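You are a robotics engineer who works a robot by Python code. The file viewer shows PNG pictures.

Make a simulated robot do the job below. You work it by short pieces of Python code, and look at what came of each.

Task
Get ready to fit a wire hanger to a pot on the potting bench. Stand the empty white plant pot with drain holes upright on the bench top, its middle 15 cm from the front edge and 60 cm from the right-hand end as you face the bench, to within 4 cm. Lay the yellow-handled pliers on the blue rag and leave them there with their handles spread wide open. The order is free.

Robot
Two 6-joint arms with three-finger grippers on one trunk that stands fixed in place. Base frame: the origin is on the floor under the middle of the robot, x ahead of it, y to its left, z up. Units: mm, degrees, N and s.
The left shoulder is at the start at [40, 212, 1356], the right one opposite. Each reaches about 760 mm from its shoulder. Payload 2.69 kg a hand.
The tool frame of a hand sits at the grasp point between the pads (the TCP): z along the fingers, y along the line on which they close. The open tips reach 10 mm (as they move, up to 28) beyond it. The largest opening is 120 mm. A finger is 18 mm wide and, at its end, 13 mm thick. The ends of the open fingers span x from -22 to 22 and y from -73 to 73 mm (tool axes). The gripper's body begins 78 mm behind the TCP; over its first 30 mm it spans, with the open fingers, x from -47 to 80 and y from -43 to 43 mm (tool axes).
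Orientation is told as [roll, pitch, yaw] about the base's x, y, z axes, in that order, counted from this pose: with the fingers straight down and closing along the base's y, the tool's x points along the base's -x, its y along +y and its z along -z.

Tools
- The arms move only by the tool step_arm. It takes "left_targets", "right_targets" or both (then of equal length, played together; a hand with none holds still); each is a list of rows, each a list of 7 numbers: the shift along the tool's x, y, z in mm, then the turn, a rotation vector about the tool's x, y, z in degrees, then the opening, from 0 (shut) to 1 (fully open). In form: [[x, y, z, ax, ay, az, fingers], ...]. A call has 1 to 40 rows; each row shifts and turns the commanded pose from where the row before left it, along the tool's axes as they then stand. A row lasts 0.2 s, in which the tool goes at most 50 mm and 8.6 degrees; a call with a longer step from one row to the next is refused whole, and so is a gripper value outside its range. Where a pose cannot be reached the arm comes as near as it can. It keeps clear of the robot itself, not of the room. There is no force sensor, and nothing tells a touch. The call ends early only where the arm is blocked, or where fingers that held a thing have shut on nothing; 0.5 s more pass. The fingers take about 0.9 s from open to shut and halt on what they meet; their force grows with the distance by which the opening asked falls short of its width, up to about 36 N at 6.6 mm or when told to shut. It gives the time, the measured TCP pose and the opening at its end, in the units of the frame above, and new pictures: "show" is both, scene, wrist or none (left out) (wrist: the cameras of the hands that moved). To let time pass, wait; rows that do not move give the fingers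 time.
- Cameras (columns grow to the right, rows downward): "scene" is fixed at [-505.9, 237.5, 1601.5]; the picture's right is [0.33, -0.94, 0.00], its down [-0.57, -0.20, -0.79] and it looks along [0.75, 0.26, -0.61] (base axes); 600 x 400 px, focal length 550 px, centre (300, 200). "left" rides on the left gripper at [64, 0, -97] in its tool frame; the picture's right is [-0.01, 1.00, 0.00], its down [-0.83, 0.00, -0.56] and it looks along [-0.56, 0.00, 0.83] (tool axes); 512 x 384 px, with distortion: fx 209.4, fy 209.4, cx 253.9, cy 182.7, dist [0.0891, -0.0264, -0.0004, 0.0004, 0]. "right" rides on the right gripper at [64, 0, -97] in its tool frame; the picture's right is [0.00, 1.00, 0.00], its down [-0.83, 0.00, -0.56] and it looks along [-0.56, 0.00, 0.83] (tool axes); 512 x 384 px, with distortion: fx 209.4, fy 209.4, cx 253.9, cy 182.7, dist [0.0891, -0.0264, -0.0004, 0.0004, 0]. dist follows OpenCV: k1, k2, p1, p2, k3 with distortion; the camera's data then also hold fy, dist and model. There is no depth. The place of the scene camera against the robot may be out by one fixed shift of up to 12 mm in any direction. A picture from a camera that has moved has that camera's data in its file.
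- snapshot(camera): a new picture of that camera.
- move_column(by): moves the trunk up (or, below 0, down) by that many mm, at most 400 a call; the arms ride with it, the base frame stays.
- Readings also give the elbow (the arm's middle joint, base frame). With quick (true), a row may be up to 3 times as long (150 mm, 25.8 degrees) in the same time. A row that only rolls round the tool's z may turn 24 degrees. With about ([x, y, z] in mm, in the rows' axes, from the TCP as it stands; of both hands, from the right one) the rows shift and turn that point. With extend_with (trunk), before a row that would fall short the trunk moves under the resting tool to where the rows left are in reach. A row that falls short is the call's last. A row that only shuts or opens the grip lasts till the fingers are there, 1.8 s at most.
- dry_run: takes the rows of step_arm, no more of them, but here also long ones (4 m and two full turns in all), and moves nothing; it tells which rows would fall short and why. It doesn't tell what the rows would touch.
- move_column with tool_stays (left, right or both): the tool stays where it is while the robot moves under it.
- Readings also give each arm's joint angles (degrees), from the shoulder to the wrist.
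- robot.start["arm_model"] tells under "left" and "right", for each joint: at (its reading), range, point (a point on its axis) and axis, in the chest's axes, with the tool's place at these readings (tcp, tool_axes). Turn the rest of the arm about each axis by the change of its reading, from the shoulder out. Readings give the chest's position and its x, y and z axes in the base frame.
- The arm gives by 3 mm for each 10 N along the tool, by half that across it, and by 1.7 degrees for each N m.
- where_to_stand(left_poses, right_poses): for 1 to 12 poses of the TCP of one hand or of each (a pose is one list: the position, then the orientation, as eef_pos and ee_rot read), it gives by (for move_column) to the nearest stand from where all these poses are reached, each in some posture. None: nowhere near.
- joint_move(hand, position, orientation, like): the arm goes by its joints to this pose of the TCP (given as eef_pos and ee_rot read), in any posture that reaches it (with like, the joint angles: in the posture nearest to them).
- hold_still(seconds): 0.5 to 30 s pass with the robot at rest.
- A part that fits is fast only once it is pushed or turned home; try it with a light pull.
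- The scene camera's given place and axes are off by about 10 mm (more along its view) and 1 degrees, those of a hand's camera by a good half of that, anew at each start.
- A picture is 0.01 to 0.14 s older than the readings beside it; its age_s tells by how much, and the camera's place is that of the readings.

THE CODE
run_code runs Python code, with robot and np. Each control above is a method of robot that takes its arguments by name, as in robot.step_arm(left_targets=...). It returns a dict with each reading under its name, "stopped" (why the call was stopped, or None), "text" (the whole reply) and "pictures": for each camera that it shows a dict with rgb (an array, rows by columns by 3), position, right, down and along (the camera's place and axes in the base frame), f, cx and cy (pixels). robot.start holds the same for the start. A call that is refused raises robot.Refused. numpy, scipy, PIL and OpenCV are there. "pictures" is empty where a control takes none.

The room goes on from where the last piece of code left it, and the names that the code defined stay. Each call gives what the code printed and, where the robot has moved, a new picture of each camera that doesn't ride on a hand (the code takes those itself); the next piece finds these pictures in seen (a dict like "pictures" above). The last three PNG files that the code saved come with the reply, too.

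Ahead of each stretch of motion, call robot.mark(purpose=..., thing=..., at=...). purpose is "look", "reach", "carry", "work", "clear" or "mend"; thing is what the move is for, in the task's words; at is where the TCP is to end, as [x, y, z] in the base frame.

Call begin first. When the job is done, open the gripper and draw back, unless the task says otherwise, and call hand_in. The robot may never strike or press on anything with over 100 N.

Request:
begin()

```text
The code runs in /workdir/runs/start0.
t: 0.0
left_eef_pos: [297.6, 345.2, 1157.0]
left_ee_rot: [0.1, 0.1, 0.1]
left_opening: 119.7
left_joint angles: [-19.7, 128.7, 0.0, 127.1, 109.9, -51.3, 37.2]
left_elbow: [127.6, 441.7, 1519.8]
right_eef_pos: [552.6, -212.5, 1136.7]
right_ee_rot: [0.1, 0.0, 0.1]
right_opening: 120.0
right_joint angles: [69.8, 0.0, 0.0, 45.3, 0.0, -115.2, 0.0]
right_elbow: [324.5, -210.2, 1283.9]
trunk travel left (down, up): [-482.0, 15.0]
chest position: [0.5, -1.0, 1354.3]
chest axes: [[1.0, 0.0, -0.0002], [0.0, 1.0, -0.0001], [0.0002, 0.0001, 1.0]]
at 0 s; pictures: scene
```

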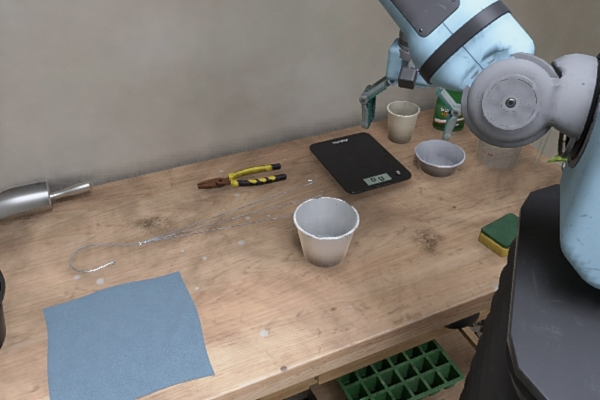

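```python
from PIL import Image
import cv2
print(robot.start.keys())
print(robot.start['text'])
print(robot.start['arm_model'])
P={}
for c in ['scene','left','right']:
    r=robot.snapshot(camera=c)
    p=r['pictures'][c]; P[c]=p
    print(c,{k:v for k,v in p.items() if k!='rgb'})
    im=Image.fromarray(p['rgb']); im=im.resize((im.width*2,im.height*2),Image.LANCZOS); im.save(c+'0.png')
```

```text
dict_keys(['stopped', 'text', 't', 'left_eef_pos', 'left_ee_rot', 'left_opening', 'left_joint angles', 'left_elbow', 'right_eef_pos', 'right_ee_rot', 'right_opening', 'right_joint angles', 'right_elbow', 'trunk travel left (down, up)', 'chest position', 'chest axes', 'pictures', 'arm_model'])
t: 0.0
left_eef_pos: [297.6, 345.2, 1157.0]
left_ee_rot: [0.1, 0.1, 0.1]
left_opening: 119.7
left_joint angles: [-19.7, 128.7, 0.0, 127.1, 109.9, -51.3, 37.2]
left_elbow: [127.6, 441.7, 1519.8]
right_eef_pos: [552.6, -212.5, 1136.7]
right_ee_rot: [0.1, 0.0, 0.1]
right_opening: 120.0
right_joint angles: [69.8, 0.0, 0.0, 45.3, 0.0, -115.2, 0.0]
right_elbow: [324.5, -210.2, 1283.9]
trunk travel left (down, up): [-482.0, 15.0]
chest position: [0.5, -1.0, 1354.3]
chest axes: [[1.0, 0.0, -0.0002], [0.0, 1.0, -0.0001], [0.0002, 0.0001, 1.0]]
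{'left': {'at': [-19.7, 128.73, 0.0, 127.14, 109.88, -51.33, 37.16], 'range': [[-66.0, 170.0], [-23.0, 147.0], [0.0, 0.0], [2.0, 144.0], [-164.0, 164.0], [-115.0, 115.0], [-172.0, 172.0]], 'point': [[39.7, 147.2, 0.1], [39.7, 211.9, 0.1], [58.3, 280.5, 52.0], [127.7, 440.5, 163.5], [195.7, 421.7, 123.2], [296.9, 345.2, 21.7], [297.0, 345.3, -33.3]], 'axis': [[0.0, -1.0, -0.0001], [0.9415, 0.0, -0.337], [0.0, 0.0, 0.0], [-0.2629, 0.6258, -0.7343], [-0.6232, 0.4709, 0.6244], [-0.6033, -0.7975, -0.0006], [-0.0008, -0.0001, 1.0]], 'slides': [False, False, False, False, False, False, False], 'tcp': [297.1, 345.3, -198.7], 'tool_axes': [[-1.0, -0.0009, -0.0008], [-0.0009, 1.0, 0.0001], [0.0008, 0.0001, -1.0]]}, 'right': {'at': [69.79, 0.01, 0.0, 45.33, 0.02, -115.17, 0.03], 'range': [[-66.0, 170.0], [-23.0, 147.0], [0.0, 0.0], [2.0, 144.0], [-164.0, 164.0], [-115.0, 115.0], [-172.0, 172.0]], 'point': [[39.7, -147.6, 0.1], [39.7, -212.3, 0.1], [122.3, -212.3, -30.3], [324.4, -212.3, -75.1], [405.4, -212.3, -67.8], [552.4, -212.3, 1.2], [552.4, -212.3, -53.8]], 'axis': [[0.0, -1.0, -0.0001], [-0.3453, 0.0001, -0.9385], [0.0, 0.0, 0.0], [-0.0001, -1.0, -0.0001], [0.9054, -0.0001, 0.4247], [0.0, -1.0, -0.0004], [-0.0007, 0.0004, -1.0]], 'slides': [False, False, False, False, False, False, False], 'tcp': [552.3, -212.2, -219.2], 'tool_axes': [[-1.0, 0.0006, 0.0007], [0.0006, 1.0, 0.0004], [-0.0007, 0.0004, -1.0]]}}
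scene {'position': array([-505.9,  237.5, 1601.5]), 'right': array([ 0.3291, -0.9443,  0.    ]), 'down': array([-0.5742, -0.2001, -0.7939]), 'along': array([ 0.7497,  0.2613, -0.6081]), 'f': 549.5, 'cx': 300.0, 'cy': 200.0, 'age_s': 0.046}
left {'position': array([ 231.5,  345.3, 1251.6]), 'right': array([ 0.0047,  1.    , -0.0011]), 'down': array([ 0.8309, -0.0033,  0.5564]), 'along': array([ 0.5564, -0.0035, -0.8309]), 'f': 209.4, 'cx': 253.9, 'cy': 182.7, 'fy': 209.4, 'dist': array([ 0.0891, -0.0264, -0.0004,  0.0004,  0.    ]), 'model': 'radial', 'age_s': 0.046}
right {'position': array([ 490.6, -212. , 1232.7]), 'right': array([-0.0043,  1.    , -0.001 ]), 'down': array([0.8322, 0.0042, 0.5545]), 'along': array([ 0.5545,  0.0016, -0.8322]), 'f': 209.4, 'cx': 253.9, 'cy': 182.7, 'fy': 209.4, 'dist': array([ 0.0891, -0.0264, -0.0004,  0.0004,  0.    ]), 'model': 'radial', 'age_s': 0.038}
at 0 s; pictures: scene0.png, left0.png, right0.png
```

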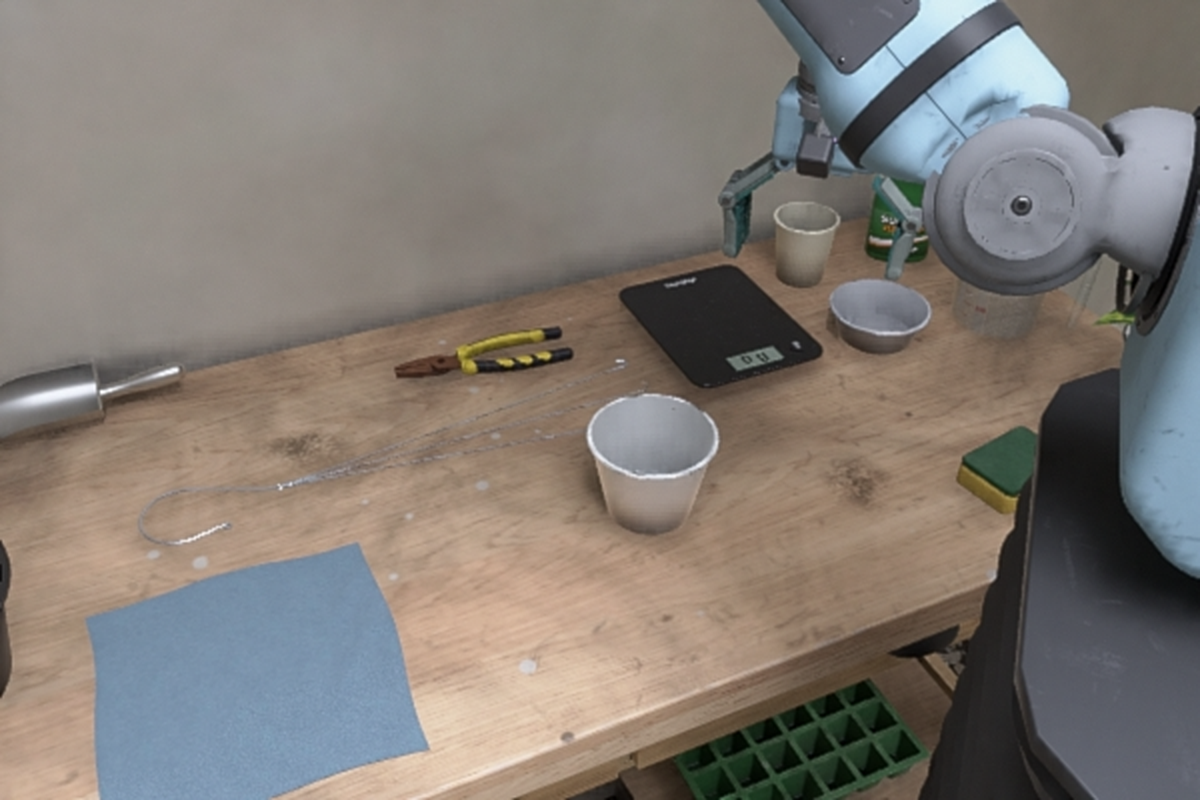

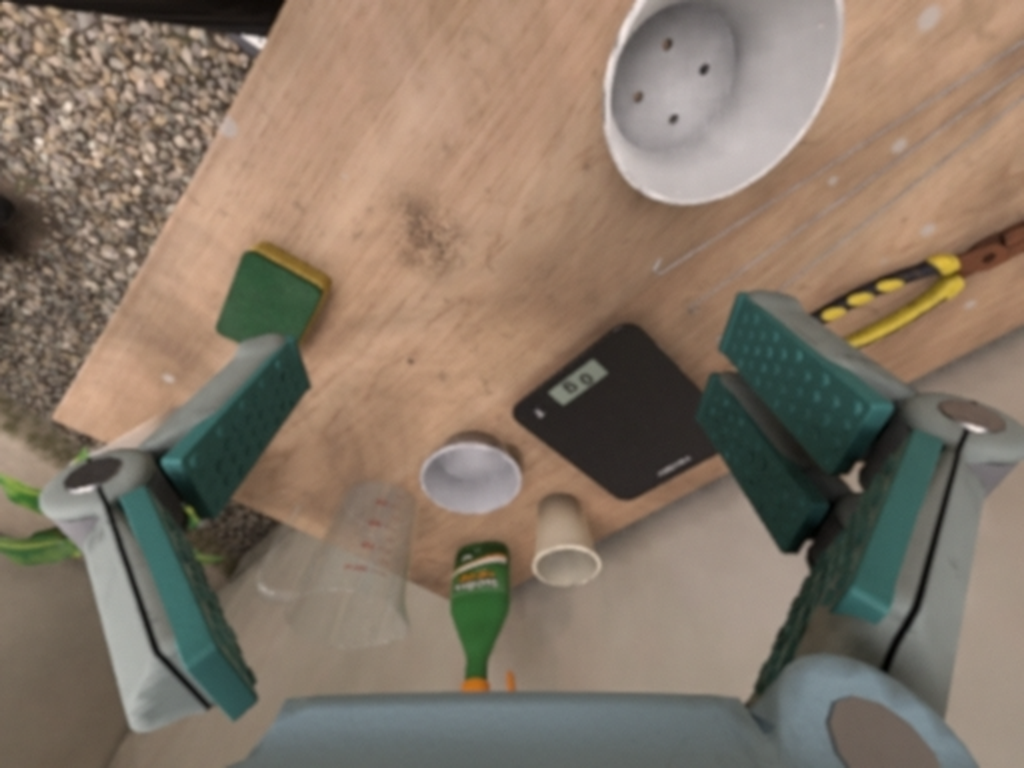

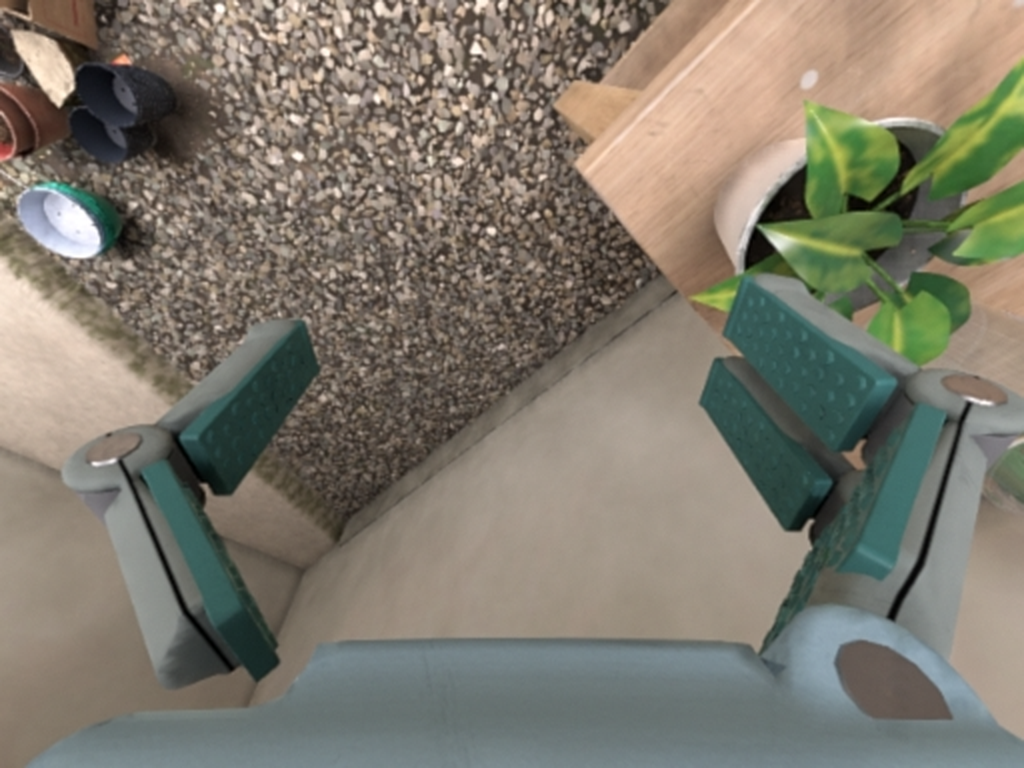

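```python
from scipy.spatial.transform import Rotation as Rot
def ray(p,u,v):
    if 'dist' in p:
        K=np.array([[p['f'],0,p['cx']],[0,p.get('fy',p['f']),p['cy']],[0,0,1]])
        x,y=cv2.undistortPointsIter(np.array([[[u,v]]],float),K,np.array(p['dist'],float),None,None,(3,100,1e-9))[0,0]
    else:
        x,y=(u-p['cx'])/p['f'],(v-p['cy'])/p['f']
    d=x*np.array(p['right'])+y*np.array(p['down'])+np.array(p['along'])
    return np.array(p['position'],float),d/np.linalg.norm(d)
def onz(p,u,v,z):
    o,d=ray(p,u,v); return o+d*(z-o[2])/d[2]
def proj(p,X):
    X=np.atleast_2d(np.array(X,float))-p['position']
    z=X@p['along']; x=X@p['right']/z; y=X@p['down']/z
    if 'dist' in p:
        k1,k2,p1,p2,k3=p['dist']; r2=x*x+y*y; s=1+k1*r2+k2*r2*r2
        x,y=x*s+2*p1*x*y+p2*(r2+2*x*x), y*s+p1*(r2+2*y*y)+2*p2*x*y
        bad=(r2>3.2)|(z<=0); x=np.where(bad,-99,x)
    return np.stack([p['cx']+p['f']*x,p['cy']+p['f']*y],-1)
def tri(obs):
    A=np.zeros((3,3));b=np.zeros(3);R=[]
    for p,u,v in obs:
        o,d=ray(p,u,v); M=np.eye(3)-np.outer(d,d); A+=M;b+=M@o;R.append((o,M))
    X=np.linalg.solve(A,b); return X.round(1),[round(float(np.linalg.norm(M@(X-o))),1) for o,M in R]
def crop(p,box,s,name,grid=10):
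    x0,y0,x1,y1=box
    im=Image.fromarray(p['rgb']).crop(box).resize(((x1-x0)*s,(y1-y0)*s),Image.BICUBIC)
    a=np.array(im)
    for x in range((x0//grid+1)*grid,x1,grid):
        X=int((x-x0+.5)*s); cv2.line(a,(X,0),(X,6),(255,0,0),1); cv2.putText(a,str(x),(X-10,18),0,.35,(255,0,0),1)
    for y in range((y0//grid+1)*grid,y1,grid):
        Y=int((y-y0+.5)*s); cv2.line(a,(0,Y),(6,Y),(255,0,0),1); cv2.putText(a,str(y),(8,Y+4),0,.35,(255,0,0),1)
    Image.fromarray(a).save(name)
S,L,R_=P['scene'],P['left'],P['right']
h=lambda a:a/2-0.25
pairs={'spot1':((482,485),(899,146)),'spot2':((495,436),(928,229)),'dark':((908,414),(411,360)),'disp':((754,358),(578,383)),'hook':((620,363),(657,268)),'spot3':((993,578),(229,128)),'pivot':((437,367),(989,257))}
for k,(a,b) in pairs.items(): print(k,tri([(S,h(a[0]),h(a[1])),(L,h(b[0]),h(b[1]))]))
print('corner',tri([(L,h(53),h(417)),(R_,h(575),h(165))]))
print('spot',tri([(L,h(168),h(379)),(R_,h(809),h(79))]))
crop(S,(180,140,380,280),6,'a.png')
crop(L,(290,0,512,190),5,'b.png')
```

```text
spot1 (array([283.7, 658.3, 828.1]), [17.6, 17.6])
spot2 (array([332.6, 665.6, 870.1]), [28.7, 28.7])
dark (array([483.1, 234.1, 867. ]), [3.6, 3.6])
disp (array([487.6, 409.8, 900.8]), [5.8, 5.8])
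hook (array([346.5, 484.7, 954.6]), [30.2, 30.2])
spot3 (array([266.6, 129.2, 867.4]), [0.4, 0.4])
pivot (array([361.1, 731. , 899.3]), [2.7, 2.7])
corner (array([ 546.6, -159.8,  875.1]), [3.0, 3.0])
spot (array([494.9, -11.8, 880.5]), [0.3, 0.3])
at 0 s; pictures: a.png, b.png
```

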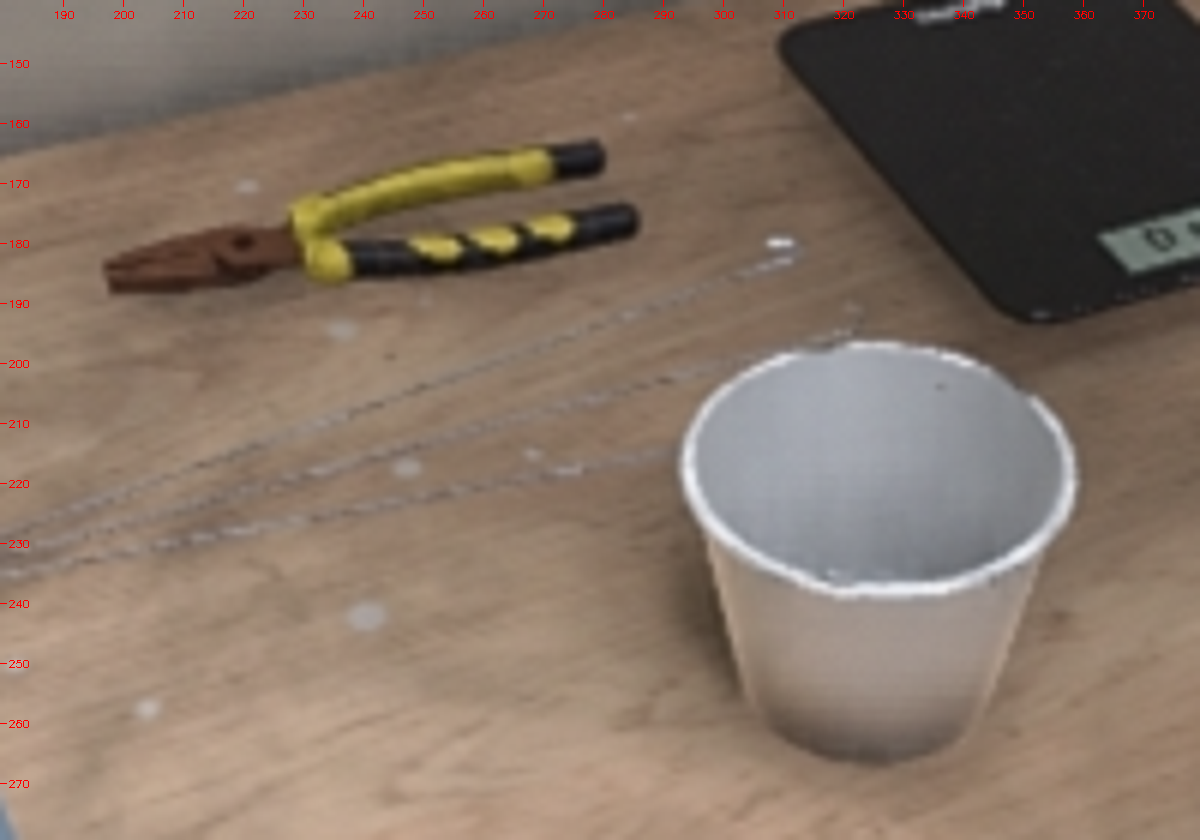

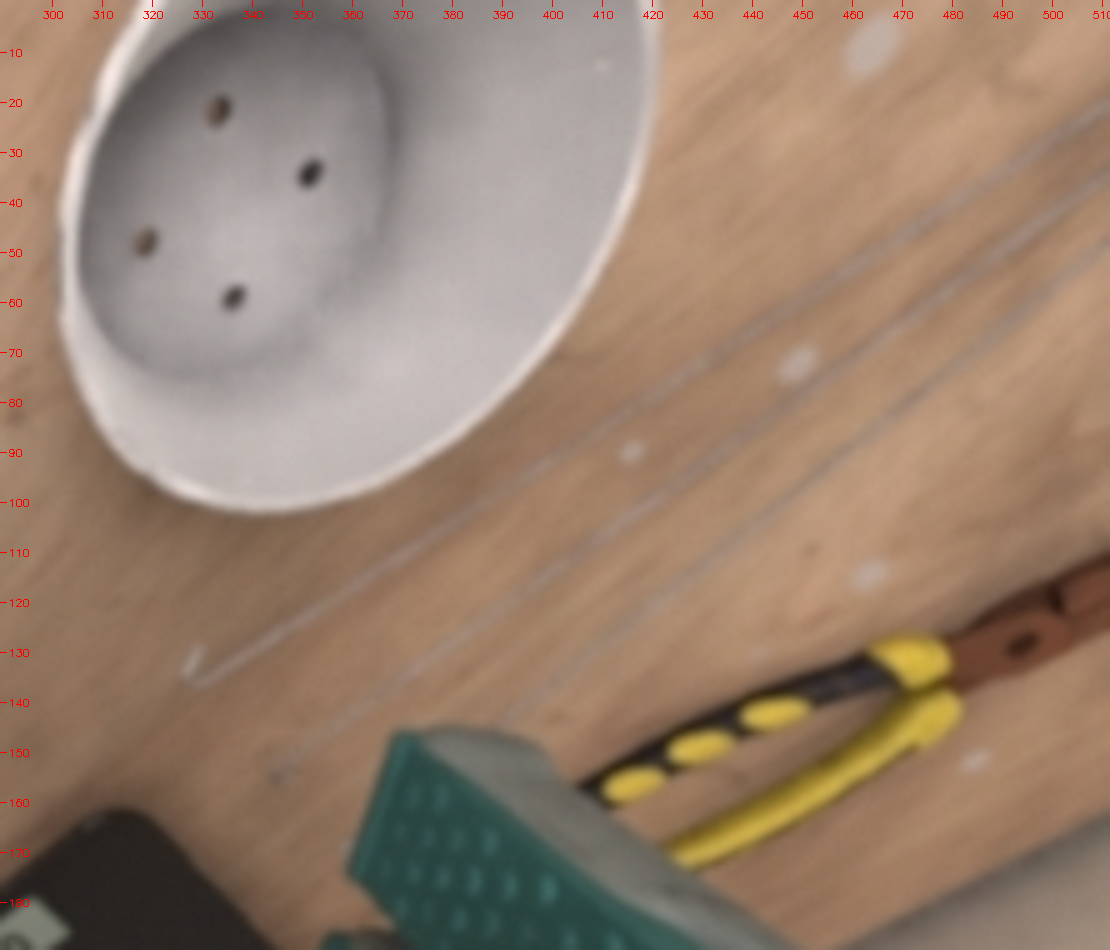

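```python
from scipy.optimize import least_squares
def adj(p,d):
    q=dict(p); Rm=Rot.from_rotvec(np.radians(d[3:6])).as_matrix()
    q['position']=np.array(p['position'])+d[:3]
    for k in ['right','down','along']: q[k]=Rm@np.array(p[k])
    return q
pl=[('SL',(240.5,242),(464,9)),('SL',(247,217.5),(449,72.5)),('SL',(268,215),(415.7,90)),('SL',(236.5,194.3),(463.5,114.5)),('SL',(220.5,170.5),(484.3,152)),
('SL',(h(908),h(414)),(h(411),h(360))),('SL',(h(994),h(578)),(h(229),h(128))),('RL',(h(809),h(79)),(h(168),h(379))),('RL',(h(575),h(165)),(h(53),h(417)))]
for c,a,b in pl: print(tri([(S if c[0]=='S' else R_,*a),(L,*b)]))
def res(x):
    cs={'S':adj(S,x[:6]),'L':adj(L,x[6:12]),'R':adj(R_,x[12:18])}; z=x[18]; r=[]
    for i,(c,a,b) in enumerate(pl):
        X=[x[19+2*i],x[20+2*i],z]
        r+=list((proj(cs[c[0]],X)[0]-a)/.6)+list((proj(cs[c[1]],X)[0]-b)/.6)
    r+=list(x[:3]/8)+list(x[3:6]/.7)+list(x[6:9]/3.5)+list(x[9:12]/.4)+list(x[12:15]/3.5)+list(x[15:18]/.4)
    return np.array(r)
x0=np.r_[np.zeros(18),878,np.concatenate([onz(L,*b,878)[:2] for c,a,b in pl])]
s=least_squares(res,x0); print(s.cost,s.x[:19].round(2)); print(np.sqrt(np.diag(np.linalg.inv(s.jac.T@s.jac)))[18])
S1,L1,R1=adj(S,s.x[:6]),adj(L,s.x[6:12]),adj(R_,s.x[12:18]); ZB=s.x[18]
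def top(p,z,xr,yr,sc=1.0,grid=100,name=None):
    xs=np.arange(xr[1],xr[0],-1/sc); ys=np.arange(yr[1],yr[0],-1/sc)
    X,Y=np.meshgrid(xs,ys,indexing='ij')
    uv=proj(p,np.stack([X.ravel(),Y.ravel(),np.full(X.size,z)],-1)).reshape(*X.shape,2).astype(np.float32)
    a=cv2.remap(p['rgb'],uv[...,0],uv[...,1],cv2.INTER_CUBIC)
    if grid:
        b=a.copy()
        for x in range(int(np.ceil(xr[0]/grid)*grid),int(xr[1]),grid):
            r=int(round((xr[1]-x)*sc)); cv2.line(b,(0,r),(a.shape[1],r),(255,255,255),1)
        for y in range(int(np.ceil(yr[0]/grid)*grid),int(yr[1]),grid):
            c=int(round((yr[1]-y)*sc)); cv2.line(b,(c,0),(c,a.shape[0]),(255,255,255),1)
        a=cv2.addWeighted(a,.7,b,.3,0)
        for x in range(int(np.ceil(xr[0]/grid)*grid),int(xr[1]),grid):
            r=int(round((xr[1]-x)*sc)); cv2.putText(a,'x%d'%x,(2,r-2),0,.4,(255,0,0),1)
        for y in range(int(np.ceil(yr[0]/grid)*grid),int(yr[1]),grid):
            c=int(round((yr[1]-y)*sc)); cv2.putText(a,'y%d'%y,(c+2,12),0,.4,(255,0,0),1)
    if name: Image.fromarray(a).save(name)
    return a
for p,n in [(S1,'a'),(L1,'b'),(R1,'c')]: top(p,ZB,(-300,1100),(-300,1200),.75,100,n+'.png')
```

```text
(array([208.4, 610. , 890.1]), [1.9, 1.9])
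(array([279.8, 627.2, 891.6]), [1.7, 1.7])
(array([301.9, 590.3, 891.4]), [2.2, 2.2])
(array([339.8, 677.2, 895.6]), [1.2, 1.2])
(array([405.7, 745.8, 898. ]), [0.1, 0.1])
(array([483.1, 234.1, 867. ]), [3.6, 3.6])
(array([266.8, 128.7, 867.2]), [0.0, 0.0])
(array([494.9, -11.8, 880.5]), [0.3, 0.3])
(array([ 546.6, -159.8,  875.1]), [3.0, 3.0])
8.738867269302137 [ 5.1300e+00  5.0700e+00  5.5300e+00 -9.6000e-01  5.0000e-02  7.4000e-01
 -1.8000e+00 -6.9000e-01  1.9100e+00 -3.9000e-01 -3.3000e-01 -5.0000e-01
  8.2000e-01 -2.8000e-01 -2.9700e+00 -2.3000e-01 -9.0000e-02  3.1000e-01
  8.8419e+02]
4.174701437447162
at 0 s; pictures: a.png, b.png, c.png
```

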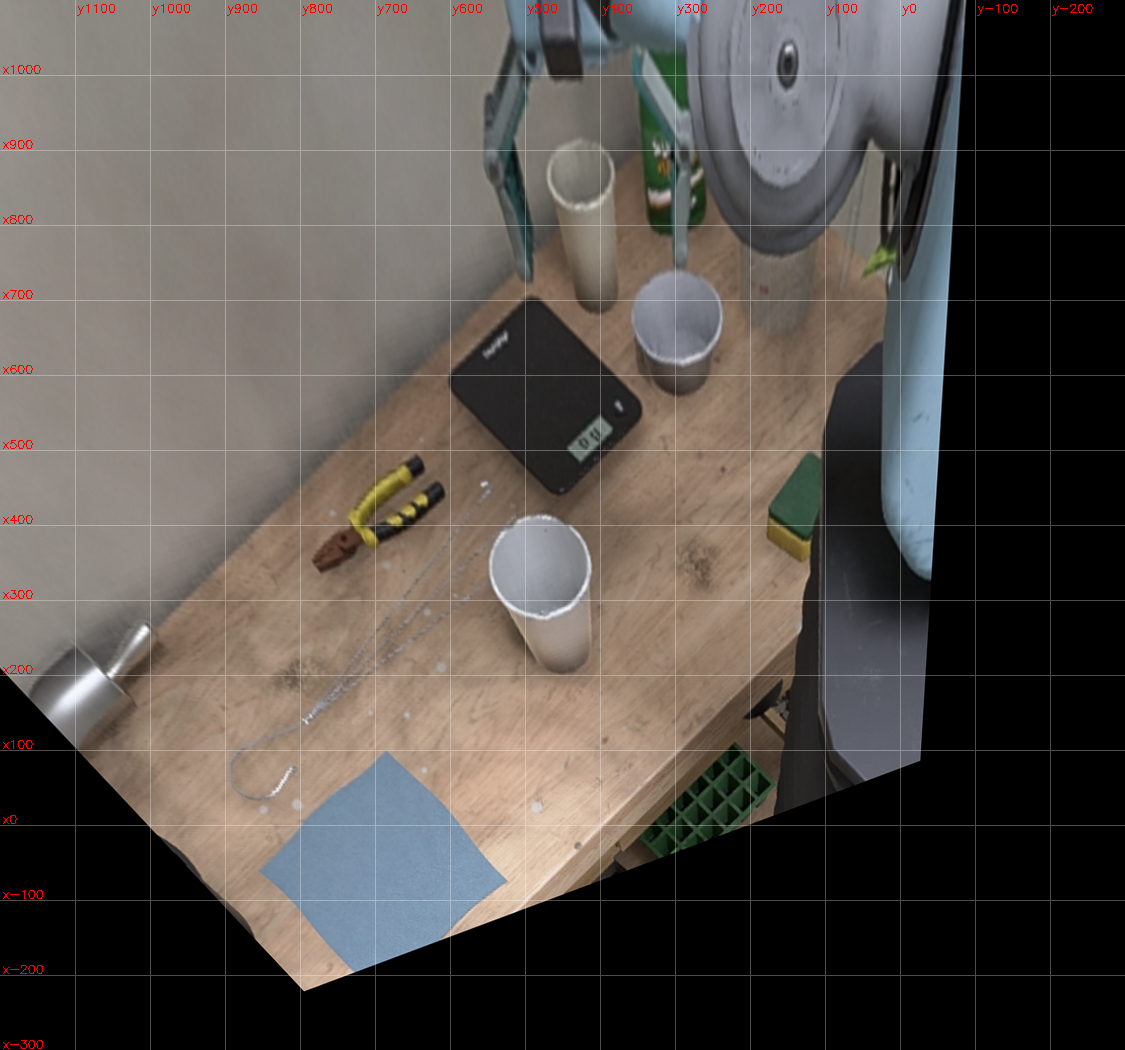

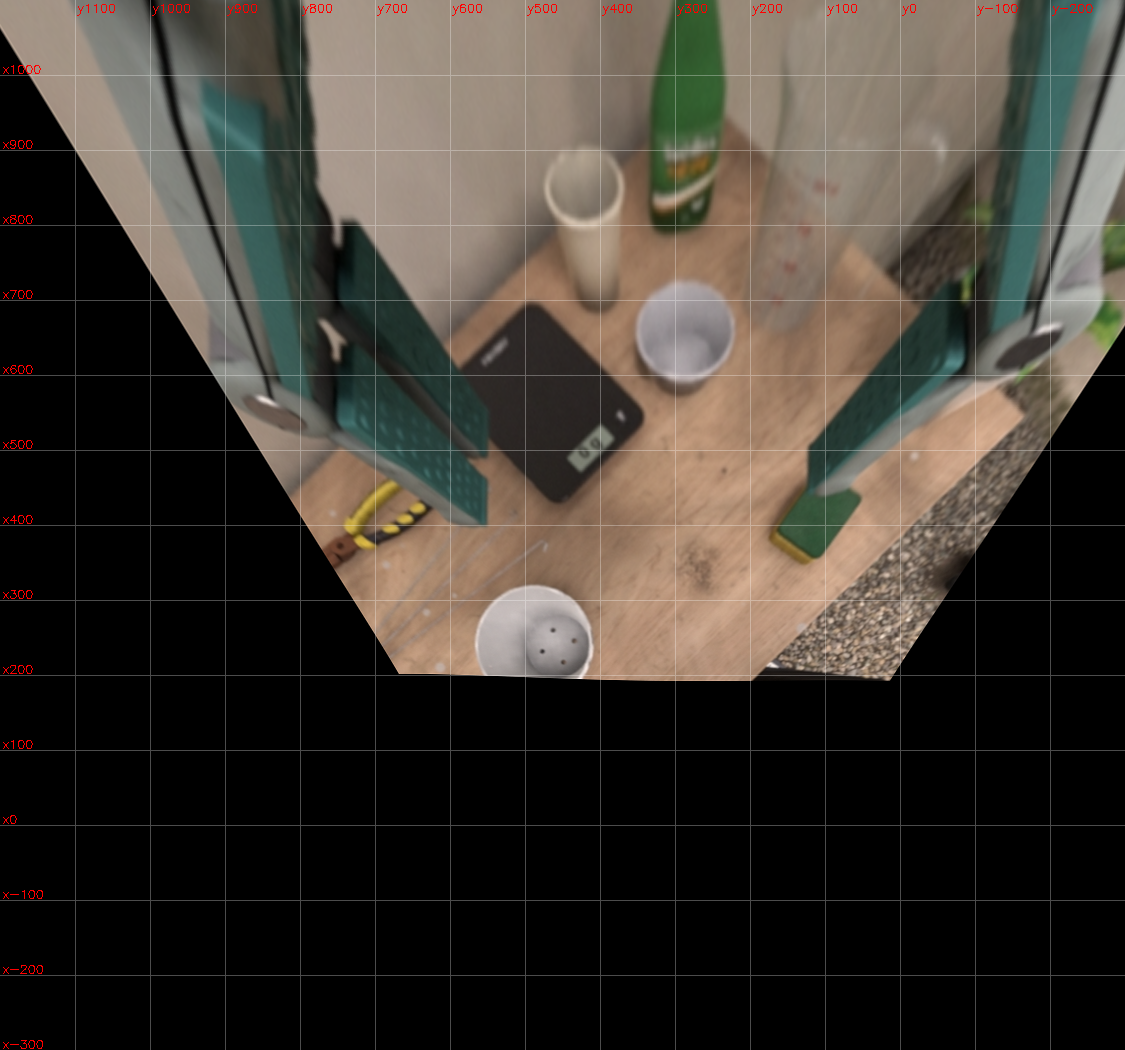

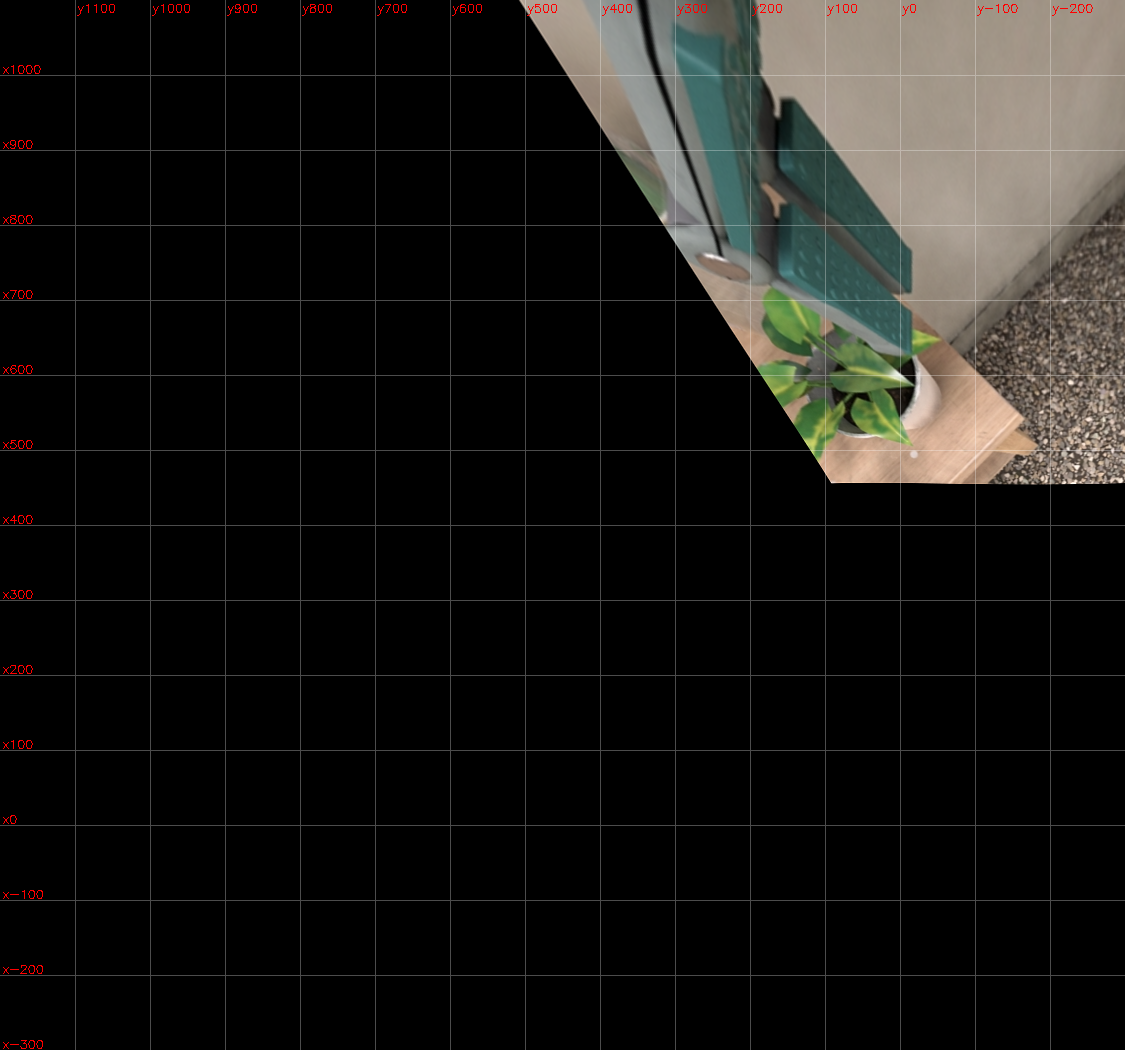

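```python
rimS=[(180+x/6-.5,140+y/6-.5) for x,y in [(686,468),(712,405),(780,360),(870,346),(960,358),(1040,405),(1071,470),(1040,540),(960,582),(880,592),(780,568),(712,522)]]
rimL=[(290+x/5-.5,y/5-.5) for x,y in [(135,10),(100,95),(68,220),(75,340),(130,455),(250,507),(380,478),(500,392),(600,262),(645,130),(648,20)]]
def rr(x):
    r=[]
    for p,pts in [(S1,rimS),(L1,rimL)]:
        for u,v in pts: r.append(np.linalg.norm(onz(p,u,v,x[2])[:2]-x[:2])-x[3])
    return r
s2=least_squares(rr,[238,455,975,57]); print('rim',s2.x.round(1),np.round(s2.fun,1))
holes=np.array([onz(L1,290+x/5-.5,y/5-.5,ZB+3) for x,y in [(218,110),(311,174),(146,242),(234,298)]]); print(holes.mean(0))
fe=np.array([onz(L1,h(u),h(v),ZB) for u,v in [(53,417),(285,0),(222,128),(150,250)]]+[onz(S1,h(u),h(v),ZB) for u,v in [(990,585),(575,738),(420,792)]]); print(fe.round(1))
print(np.array([onz(L1,h(u),h(v),ZB) for u,v in [(100,441),(240,502),(440,592)]]).round(1))
print(np.array([onz(R1,h(u),h(v),ZB) for u,v in [(575,165),(680,292),(755,0)]]).round(1))
AM=robot.start['arm_model']
def fk(q,hand='left',full=False):
    m=AM[hand]; Rm=np.eye(3); t=np.zeros(3); pts=[]
    for i in range(7):
        p=np.array(m['point'][i]); pts.append(Rm@p+t)
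        a=np.array(m['axis'][i])
        if np.linalg.norm(a)<.5: continue
        Ri=Rot.from_rotvec(a/np.linalg.norm(a)*np.radians(q[i]-m['at'][i])).as_matrix()
        t=t+Rm@(p-Ri@p); Rm=Rm@Ri
    P_=Rm@np.array(m['tcp'])+t; A=Rm@np.array(m['tool_axes']).T
    return (P_,A,pts) if full else (P_,A)
R0=np.diag([-1.,1,-1])
def rpy2R(r): return Rot.from_euler('xyz',r,degrees=True).as_matrix()@R0
def R2rpy(R): return Rot.from_matrix(R@R0).as_euler('xyz',degrees=True)
idx=[0,1,3,4,5,6]
def ik(p,R,cz,q0,hand='left'):
    rg=np.array(AM[hand]['range'])[idx]
    def f(x):
        q=np.zeros(7);q[idx]=x; P_,A=fk(q,hand)
        return np.r_[P_+[0.5,-0.5,cz+1]-p,Rot.from_matrix(A@R.T).as_rotvec()*300]
    s=least_squares(f,np.clip(np.array(q0)[idx],rg[:,0]+.1,rg[:,1]-.1),bounds=(rg[:,0],rg[:,1]))
    q=np.zeros(7);q[idx]=s.x; return q.round(1),round(float(np.linalg.norm(s.fun)),1)
q0=robot.start['left_joint angles']
for nm,p,r in [('pot',[280,493,960],[-11,0,-48]),('pot2',[278,408,960],[-11,0,-48]),('pl15',[400,680,900],[15,0,-48]),('pl20',[400,680,900],[20,0,-48]),('pl25',[400,680,900],[25,0,-48]),('rag',[-30,690,900],[0,0,0]),('rag',[-30,670,900],[0,0,-45]),('ragt',[-30,670,900],[20,0,-45])]:
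    for cz in [1354,1250,1150,1100]:
        q,e=ik(np.array(p),rpy2R(r),cz,q0); print(nm,r,cz,q,e,(fk(q,full=True)[2][3]+[0,0,cz]).round())
```

```text
rim [238.4 451.6 975.6  57.8] [-0.5 -1.8 -1.1 -0.8  0.9  1.   0.8  0.8  0.8  1.1 -0.6 -0.7  0.5 -1.1
 -1.5 -1.8 -0.2  0.5  0.5  0.5  1.4  1.   0.4]
[238.83576755 455.28977304 887.18744494]
[[ 544.1 -162.7  884.2]
 [ 193.2  197.7  884.2]
 [ 264.1  127.6  884.2]
 [ 356.4   29.5  884.2]
 [ 251.8  135.7  884.2]
 [ -26.1  423.9  884.2]
 [-109.2  513.6  884.2]]
[[ 580.9 -133.1  884.2]
 [ 693.9  -17.9  884.2]
 [ 922.9  221.4  884.2]]
[[ 543.2 -164.2  884.2]
 [ 642.9  -62.7  884.2]
 [ 456.   -66.1  884.2]]
pot [-11, 0, -48] 1354 [  4.5  57.2   0.   78.4  62.9 -97.5 -57.5] 0.0 [  80.  458. 1198.]
pot [-11, 0, -48] 1250 [-34.1 106.2   0.   89.6 114.5 -64.5 -52.5] 0.0 [ 109.  493. 1302.]
pot [-11, 0, -48] 1150 [ -5.6  99.4   0.   91.6 106.8 -92.1 -46.6] 0.0 [  72.  501. 1195.]
pot [-11, 0, -48] 1100 [ -3.2 106.2   0.   89.6 113.6 -95.1 -48.3] 0.0 [  72.  493. 1180.]
pot2 [-11, 0, -48] 1354 [   0.3   51.3    0.    97.9   59.9 -102.4  -40.6] 0.0 [  68.  441. 1171.]
pot2 [-11, 0, -48] 1250 [-35.2 112.6   0.  108.5 110.8 -55.1 -32.8] 0.0 [ 127.  482. 1326.]
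pot2 [-11, 0, -48] 1150 [ -9.6 107.2   0.  110.6 112.7 -80.4 -29.8] 0.0 [  82.  492. 1231.]
pot2 [-11, 0, -48] 1100 [ -4.1 112.7   0.  108.5 119.9 -84.8 -32. ] 0.0 [  76.  482. 1211.]
pl15 [15, 0, -48] 1354 [-66.  112.5   0.   70.3 129.1 -15.8 -69.7] 122.5 [ 154.  483. 1374.]
pl15 [15, 0, -48] 1250 [-66.  117.9   0.   57.9 148.9 -28.7 -85.8] 55.1 [ 176.  471. 1281.]
pl15 [15, 0, -48] 1150 [-66.  122.4   0.   39.3 159.  -49.5 -94.3] 13.7 [ 195.  459. 1189.]
pl15 [15, 0, -48] 1100 [-66.  124.4   0.   28.4 161.6 -61.2 -96.9] 4.5 [ 202.  454. 1142.]
pl20 [20, 0, -48] 1354 [-66.  111.6   0.   72.  117.1 -11.4 -58.5] 116.7 [ 150.  484. 1373.]
pl20 [20, 0, -48] 1250 [-66.  117.1   0.   60.1 145.8 -22.8 -83.2] 45.7 [ 173.  473. 1279.]
pl20 [20, 0, -48] 1150 [-66.  121.8   0.   41.  159.1 -44.1 -94.5] 0.6 [ 192.  461. 1188.]
pl20 [20, 0, -48] 1100 [-55.5 121.3   0.   42.  149.3 -50.5 -90.4] 0.0 [ 181.  462. 1164.]
pl25 [25, 0, -48] 1354 [-66.  110.6   0.   73.8  92.7  -8.  -35.1] 112.5 [ 145.  486. 1371.]
pl25 [25, 0, -48] 1250 [-66.  116.2   0.   62.6 140.  -16.6 -78. ] 37.9 [ 169.  475. 1277.]
pl25 [25, 0, -48] 1150 [-57.2 118.    0.   52.6 143.7 -34.2 -84.9] 0.0 [ 170.  471. 1201.]
pl25 [25, 0, -48] 1100 [-45.3 116.9   0.   54.2 132.4 -42.3 -79.8] 0.0 [ 154.  473. 1174.]
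rag [0, 0, 0] 1354 [-28.6  63.3   0.   12.  116.1 -60.8 -91.7] 2.3 [1.000e+00 4.740e+02 1.225e+03]
rag [0, 0, 0] 1250 [-66.   76.4   0.   23.3 153.9 -66.1 -92.4] 25.6 [ -12.  497. 1197.]
rag [0, 0, 0] 1150 [-66.   81.1   0.    2.  155.8 -89.  -97.3] 39.8 [  10.  502. 1106.]
rag [0, 0, 0] 1100 [ 81.7  98.5   0.    2.    8.2 -97.6 -98.2] 39.3 [1.000e+00 5.020e+02 1.134e+03]
rag [0, 0, -45] 1354 [ -56.8   67.8    0.    39.4  135.4  -46.3 -126.8] 0.0 [ -38.  483. 1270.]
rag [0, 0, -45] 1250 [ -66.    75.9    0.    24.3  153.8  -66.7 -137.3] 40.8 [ -14.  496. 1196.]
rag [0, 0, -45] 1150 [ -66.    80.7    0.     2.   155.8  -90.6 -142.6] 55.4 [   8.  501. 1106.]
rag [0, 0, -45] 1100 [  82.1   98.9    0.     2.     7.8  -99.4 -143.5] 55.3 [-1.000e+00  5.010e+02  1.134e+03]
ragt [20, 0, -45] 1354 [-66.   62.2   0.   47.6  -3.9  26.9  17.5] 17.2 [ -74.  471. 1273.]
ragt [20, 0, -45] 1250 [-66.   67.2   0.   21.7  -3.9  59.3  21.2] 71.1 [ -53.  482. 1179.]
ragt [20, 0, -45] 1150 [-66.   72.3   0.    2.   -5.2  81.3  25.3] 90.6 [ -30.  491. 1089.]
ragt [20, 0, -45] 1100 [-66.   75.5   0.    2.   -7.   81.7  28.8] 115.9 [ -16.  496. 1045.]
at 0 s; pictures: none, as the robot has not moved
```

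```python
def allik(p,R,cz,hand='left',n=30):
    rg=np.array(AM[hand]['range']); out=[]; rs=np.random.RandomState(0)
    for i in range(n):
        q,e=ik(np.array(p,float),R,cz,rs.uniform(rg[:,0],rg[:,1]),hand)
        if e<1 and not any(np.abs(q-o).max()<3 for o in out): out.append(q)
    return out
for q4 in [2,10,18,25,30,35,40,50]:
    pts=fk([0,0,0,q4,0,0,0],full=True)[2]; print(q4,np.linalg.norm(pts[5]-pts[1]).round(1),end='; ')
print()
for nm,p,r,cz in [('pothov',[296,508,1075],[-11,0,-48],1354),('pot',[280,493,970],[-11,0,-48],1354),('pot2',[278,408,970],[-11,0,-48],1354),('pot2h',[288,418,1040],[-11,0,-48],1354),
   ('pl',[402,657,912],[14,0,-55],1190),('pl',[402,657,912],[14,0,-55],1150),('plh',[385,642,1000],[14,0,-55],1190),('plh2',[370,620,1120],[14,0,-55],1354),
   ('rag',[-20,660,912],[0,0,-10],1354),('rag',[-20,660,912],[14,0,-10],1354),('rag',[-20,660,912],[14,0,-10],1300),('rag',[-30,650,912],[14,0,-45],1354),('rag',[-10,640,912],[0,0,-45],1354),('rag',[-10,640,912],[0,0,-45],1300)]:
    print(nm,r,cz)
    for q in allik(p,rpy2R(r),cz): print('   ',q,(fk(q,full=True)[2][3]+[0,0,cz]).round())
qh=ik(np.array([296,508,1075.]),rpy2R([-11,0,-48]),1354,[10,60,0,80,60,-100,-55])[0]
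for t in np.linspace(0,1,11):
    p,A=fk(np.array(q0)*(1-t)+qh*t); print((p+[0,0,1355]).round(),R2rpy(A).round())
```

```text
2 532.9; 10 534.8; 18 534.2; 25 531.5; 30 528.4; 35 524.3; 40 519.2; 50 506.1; 
pothov [-11, 0, -48] 1354
    [  14.9   67.3    0.    82.4 -107.6  110.8  126.8] [  96.  482. 1252.]
    [  14.9   67.3    0.    82.5   72.4 -110.9  -53.2] [  96.  482. 1252.]
    [-40.  112.7   0.   82.5 124.8 -62.6 -60.3] [ 134.  482. 1423.]
    [-40.  112.6   0.   82.5 -55.2  62.6 119.7] [ 133.  482. 1423.]
pot [-11, 0, -48] 1354
    [   4.2   58.7    0.    79.9 -115.4   98.1  123.7] [  79.  462. 1204.]
    [  4.2  58.7   0.   79.9  64.6 -98.1 -56.2] [  79.  462. 1204.]
pot2 [-11, 0, -48] 1354
    [   0.4   52.8    0.    99.2 -118.3  103.   140.8] [  69.  445. 1177.]
    [   0.4   52.8    0.    99.3   61.8 -103.   -39.2] [  69.  445. 1177.]
    [-64.6 127.2   0.   99.2 129.3 -27.8 -46.7] [ 212.  445. 1405.]
    [-64.6 127.1   0.   99.2 -50.7  27.8 133.3] [ 211.  446. 1405.]
pot2h [-11, 0, -48] 1354
    [   6.2   61.3    0.   102.7 -107.5  108.5  145.9] [  83.  469. 1217.]
    [   6.2   61.3    0.   102.8   72.5 -108.5  -34.1] [  83.  469. 1217.]
    [-45.1 118.6   0.  102.8 118.8 -46.4 -40.1] [ 159.  469. 1434.]
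    [-45.1 118.6   0.  102.7 -61.3  46.4 139.9] [ 159.  469. 1434.]
pl [14, 0, -55] 1190
    [  54.7   54.4    0.    31.9 -149.4   84.5   80.8] [ 195.  450. 1114.]
    [ 54.7  54.3   0.   31.9  30.6 -84.6 -99.1] [ 195.  450. 1114.]
pl [14, 0, -55] 1150
    [  58.4   55.6    0.    35.8 -151.3   91.1   81.5] [ 195.  454. 1087.]
    [ 58.4  55.6   0.   35.9  28.7 -91.2 -98.5] [ 195.  454. 1087.]
plh [14, 0, -55] 1190
    [  52.2   60.7    0.    53.1 -143.   102.9   89.1] [ 170.  468. 1124.]
    [  52.2   60.7    0.    53.2   37.  -103.   -90.8] [ 170.  468. 1124.]
    [-43.6 119.3   0.   53.1 137.5 -56.1 -88.6] [ 159.  467. 1275.]
    [-43.6 119.2   0.   53.1 -42.5  56.1  91.3] [ 158.  468. 1275.]
plh2 [14, 0, -55] 1354
    [  29.9   66.9    0.    67.3 -125.5   95.5  102.2] [ 121.  482. 1268.]
    [ 29.9  66.9   0.   67.3  54.5 -95.5 -77.7] [ 121.  482. 1268.]
    [-38.4 113.1   0.   67.3 122.3 -49.3 -76.4] [ 133.  481. 1427.]
    [-38.4 113.    0.   67.3 -57.7  49.3 103.5] [ 133.  482. 1427.]
rag [0, 0, -10] 1354
rag [14, 0, -10] 1354
rag [14, 0, -10] 1300
rag [14, 0, -45] 1354
rag [0, 0, -45] 1354
rag [0, 0, -45] 1300
[ 297.  345. 1156.] [-0. -0.  0.]
[ 314.  375. 1164.] [ 2. -3. -6.]
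[ 325.  405. 1169.] [  4.  -5. -11.]
[ 331.  435. 1171.] [  5.  -5. -15.]
[ 332.  462. 1169.] [  6.  -5. -20.]
[ 329.  486. 1162.] [  7.  -4. -24.]
[ 324.  504. 1150.] [  6.  -2. -28.]
[ 317.  516. 1134.] [  3.  -1. -32.]
[ 309.  521. 1116.] [ -1.   1. -37.]
[ 302.  519. 1095.] [ -5.   1. -42.]
[ 295.  508. 1075.] [-11.   0. -48.]
at 0 s; pictures: none, as the robot has not moved
```

```python
for cz in [1365,1330,1290,1250,1190]:
    print('cz',cz,' cols y=',list(range(600,761,20)))
    for x in range(100,-61,-20):
        row=[]
        for y in range(600,761,20):
            best=None
            for qi in ([-20,60,0,40,100,-60,-90],[30,60,0,40,60,-80,-90]):
                q,e=ik(np.array([x,y,914.]),rpy2R([0,0,-10]),cz,qi)
                if e<.5 and q[1]<90 and q[3]>13: best=q;break
            row.append('   ---    ' if best is None else '%4d/%2d/%2d'%(best[0],best[1],best[3]))
        print('%4d'%x,' '.join(row))
rag=np.array([onz(S1,h(u),h(v),ZB+2) for u,v in [(358,543),(428,749),(86,619)]]); print(rag.round(), (rag[1]+rag[2])/2)
a=top(S1,ZB+8,(300,520),(580,820),4,20,'a.png'); b=top(L1,ZB+8,(300,520),(580,820),4,20,'b.png')
```

```text
cz 1365  cols y= [600, 620, 640, 660, 680, 700, 720, 740, 760]
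 100    ---        ---      -51/77/59  -37/71/48  -19/67/32    ---        ---        ---        ---    
  80    ---        ---      -60/79/60  -45/73/49  -27/68/35    ---        ---        ---        ---    
  60    ---        ---        ---      -51/74/50  -34/68/36    ---        ---        ---        ---    
  40    ---        ---        ---      -57/74/50  -39/69/36    ---        ---        ---        ---    
  20    ---        ---        ---      -61/74/50  -44/68/36    ---        ---        ---        ---    
   0    ---        ---        ---      -64/73/49  -47/68/35    ---        ---        ---        ---    
 -20    ---        ---        ---      -66/71/48  -48/67/32    ---        ---        ---        ---    
 -40    ---        ---        ---        ---      -48/65/29    ---        ---        ---        ---    
 -60    ---        ---        ---        ---      -46/63/23    ---        ---        ---        ---    
cz 1330  cols y= [600, 620, 640, 660, 680, 700, 720, 740, 760]
 100    ---        ---        ---        ---      -44/78/46  -16/70/27    ---        ---        ---    
  80    ---        ---        ---        ---      -55/80/47  -26/72/30    ---        ---        ---    
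  60    ---        ---        ---        ---      -65/82/48  -35/73/31    ---        ---        ---    
  40    ---        ---        ---        ---        ---      -42/73/32    ---        ---        ---    
  20    ---        ---        ---        ---        ---      -46/73/31    ---        ---        ---    
   0    ---        ---        ---        ---        ---      -49/72/30    ---        ---        ---    
 -20    ---        ---        ---        ---        ---      -50/70/27    ---        ---        ---    
 -40    ---        ---        ---        ---        ---      -48/68/22    ---        ---        ---    
 -60    ---        ---        ---        ---        ---        ---        ---        ---        ---    
cz 1290  cols y= [600, 620, 640, 660, 680, 700, 720, 740, 760]
 100    ---        ---        ---        ---        ---      -66/88/42    ---        ---        ---    
  80    ---        ---        ---        ---        ---        ---      -16/74/19    ---        ---    
  60    ---        ---        ---        ---        ---        ---      -29/76/22    ---        ---    
  40    ---        ---        ---        ---        ---        ---      -38/76/23    ---        ---    
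  20    ---        ---        ---        ---        ---        ---      -44/76/22    ---        ---    
   0    ---        ---        ---        ---        ---        ---      -44/74/19    ---        ---    
 -20    ---        ---        ---        ---        ---        ---        ---        ---        ---    
 -40    ---        ---        ---        ---        ---        ---        ---        ---        ---    
 -60    ---        ---        ---        ---        ---        ---        ---        ---        ---    
cz 1250  cols y= [600, 620, 640, 660, 680, 700, 720, 740, 760]
 100    ---        ---        ---        ---        ---        ---        ---        ---        ---    
  80    ---        ---        ---        ---        ---        ---        ---        ---        ---    
  60    ---        ---        ---        ---        ---        ---        ---        ---        ---    
  40    ---        ---        ---        ---        ---        ---        ---        ---        ---    
  20    ---        ---        ---        ---        ---        ---        ---        ---        ---    
   0    ---        ---        ---        ---        ---        ---        ---        ---        ---    
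 -20    ---        ---        ---        ---        ---        ---        ---        ---        ---    
 -40    ---        ---        ---        ---        ---        ---        ---        ---        ---    
 -60    ---        ---        ---        ---        ---        ---        ---        ---        ---    
cz 1190  cols y= [600, 620, 640, 660, 680, 700, 720, 740, 760]
 100    ---        ---        ---        ---        ---        ---        ---        ---        ---    
  80    ---        ---        ---        ---        ---        ---        ---        ---        ---    
  60    ---        ---        ---        ---        ---        ---        ---        ---        ---    
  40    ---        ---        ---        ---        ---        ---        ---        ---        ---    
  20    ---        ---        ---        ---        ---        ---        ---        ---        ---    
   0    ---        ---        ---        ---        ---        ---        ---        ---        ---    
 -20    ---        ---        ---        ---        ---        ---        ---        ---        ---    
 -40    ---        ---        ---        ---        ---        ---        ---        ---        ---    
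 -60    ---        ---        ---        ---        ---        ---        ---        ---        ---    
[[ 97. 683. 886.]
 [-76. 524. 886.]
 [-63. 852. 886.]] [-69.29081379 687.80657107 886.18744494]
at 0 s; pictures: a.png, b.png
```

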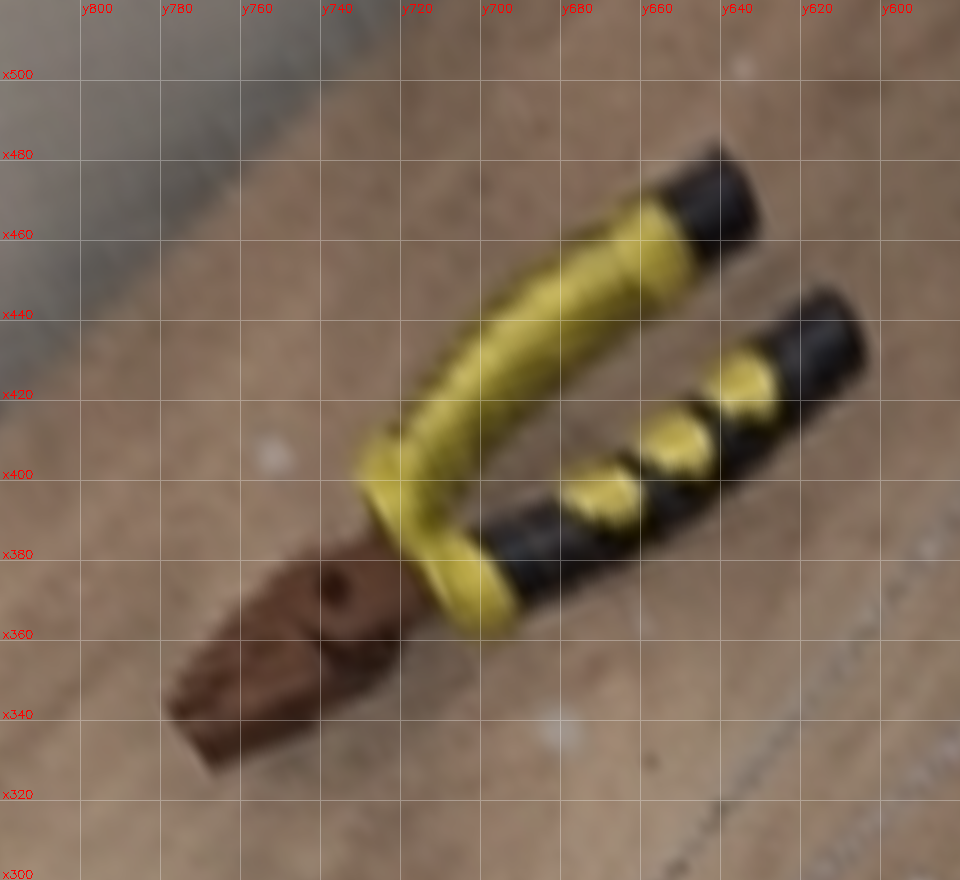

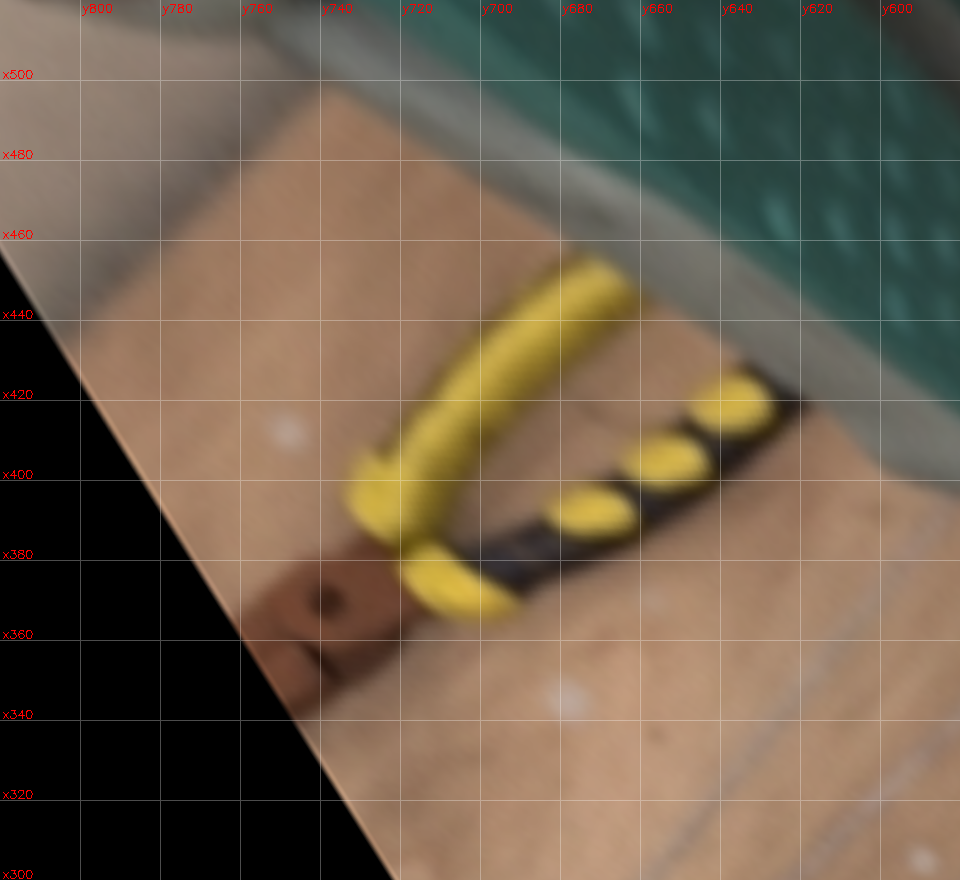

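```python
Rp=rpy2R([-8,0,-45]); rimp=np.array([278.5,493.5,978.]); hov=rimp-75*Rp[:,2]
qh,e=ik(hov,Rp,1354,[10,60,0,80,60,-100,-55]); print(hov,qh,e)
robot.mark(purpose='reach',thing='white plant pot',at=rimp.tolist())
st=robot.joint_move(hand='left',position=hov.tolist(),orientation=[-8,0,-45],like=qh.tolist())
print(st['text'])
V={'L0':L}
def snap(key,name='w.png'):
    p=robot.snapshot(camera='left')['pictures']['left']; V[key]=p
    p['tcp']=np.array(st['left_eef_pos']); p['R']=rpy2R(st['left_ee_rot'])
    Image.fromarray(p['rgb']).resize((1024,768),Image.LANCZOS).save(name); return p
L['tcp']=np.array(robot.start['left_eef_pos']); L['R']=rpy2R(robot.start['left_ee_rot'])
p=snap('L1')
top(p,ZB,(0,700),(100,900),1.5,50,'a.png')
```

```text
[ 285.88076826  500.88076826 1052.27010516] [  0.7  74.2   0.   89.4  79.8 -96.2 -45.2] 0.0
t: 1.8
left_eef_pos: [286.1, 501.5, 1051.6]
left_ee_rot: [-8.1, -0.5, -44.9]
left_opening: 119.7
left_joint angles: [0.3, 74.5, 0.0, 89.4, 80.3, -95.5, -45.4]
left_elbow: [69.2, 497.8, 1279.5]
right_eef_pos: [553.0, -212.2, 1136.6]
right_ee_rot: [0.1, 0.0, 0.1]
right_opening: 120.0
right_joint angles: [69.9, 0.0, 0.0, 45.2, 0.0, -115.1, 0.1]
right_elbow: [324.5, -210.2, 1283.9]
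trunk travel left (down, up): [-482.0, 15.0]
chest position: [0.6, -0.8, 1354.1]
chest axes: [[1.0, 0.0, -0.0003], [0.0, 1.0, -0.0003], [0.0003, 0.0003, 1.0]]
at 2 s; pictures: scene, w.png, a.png
```

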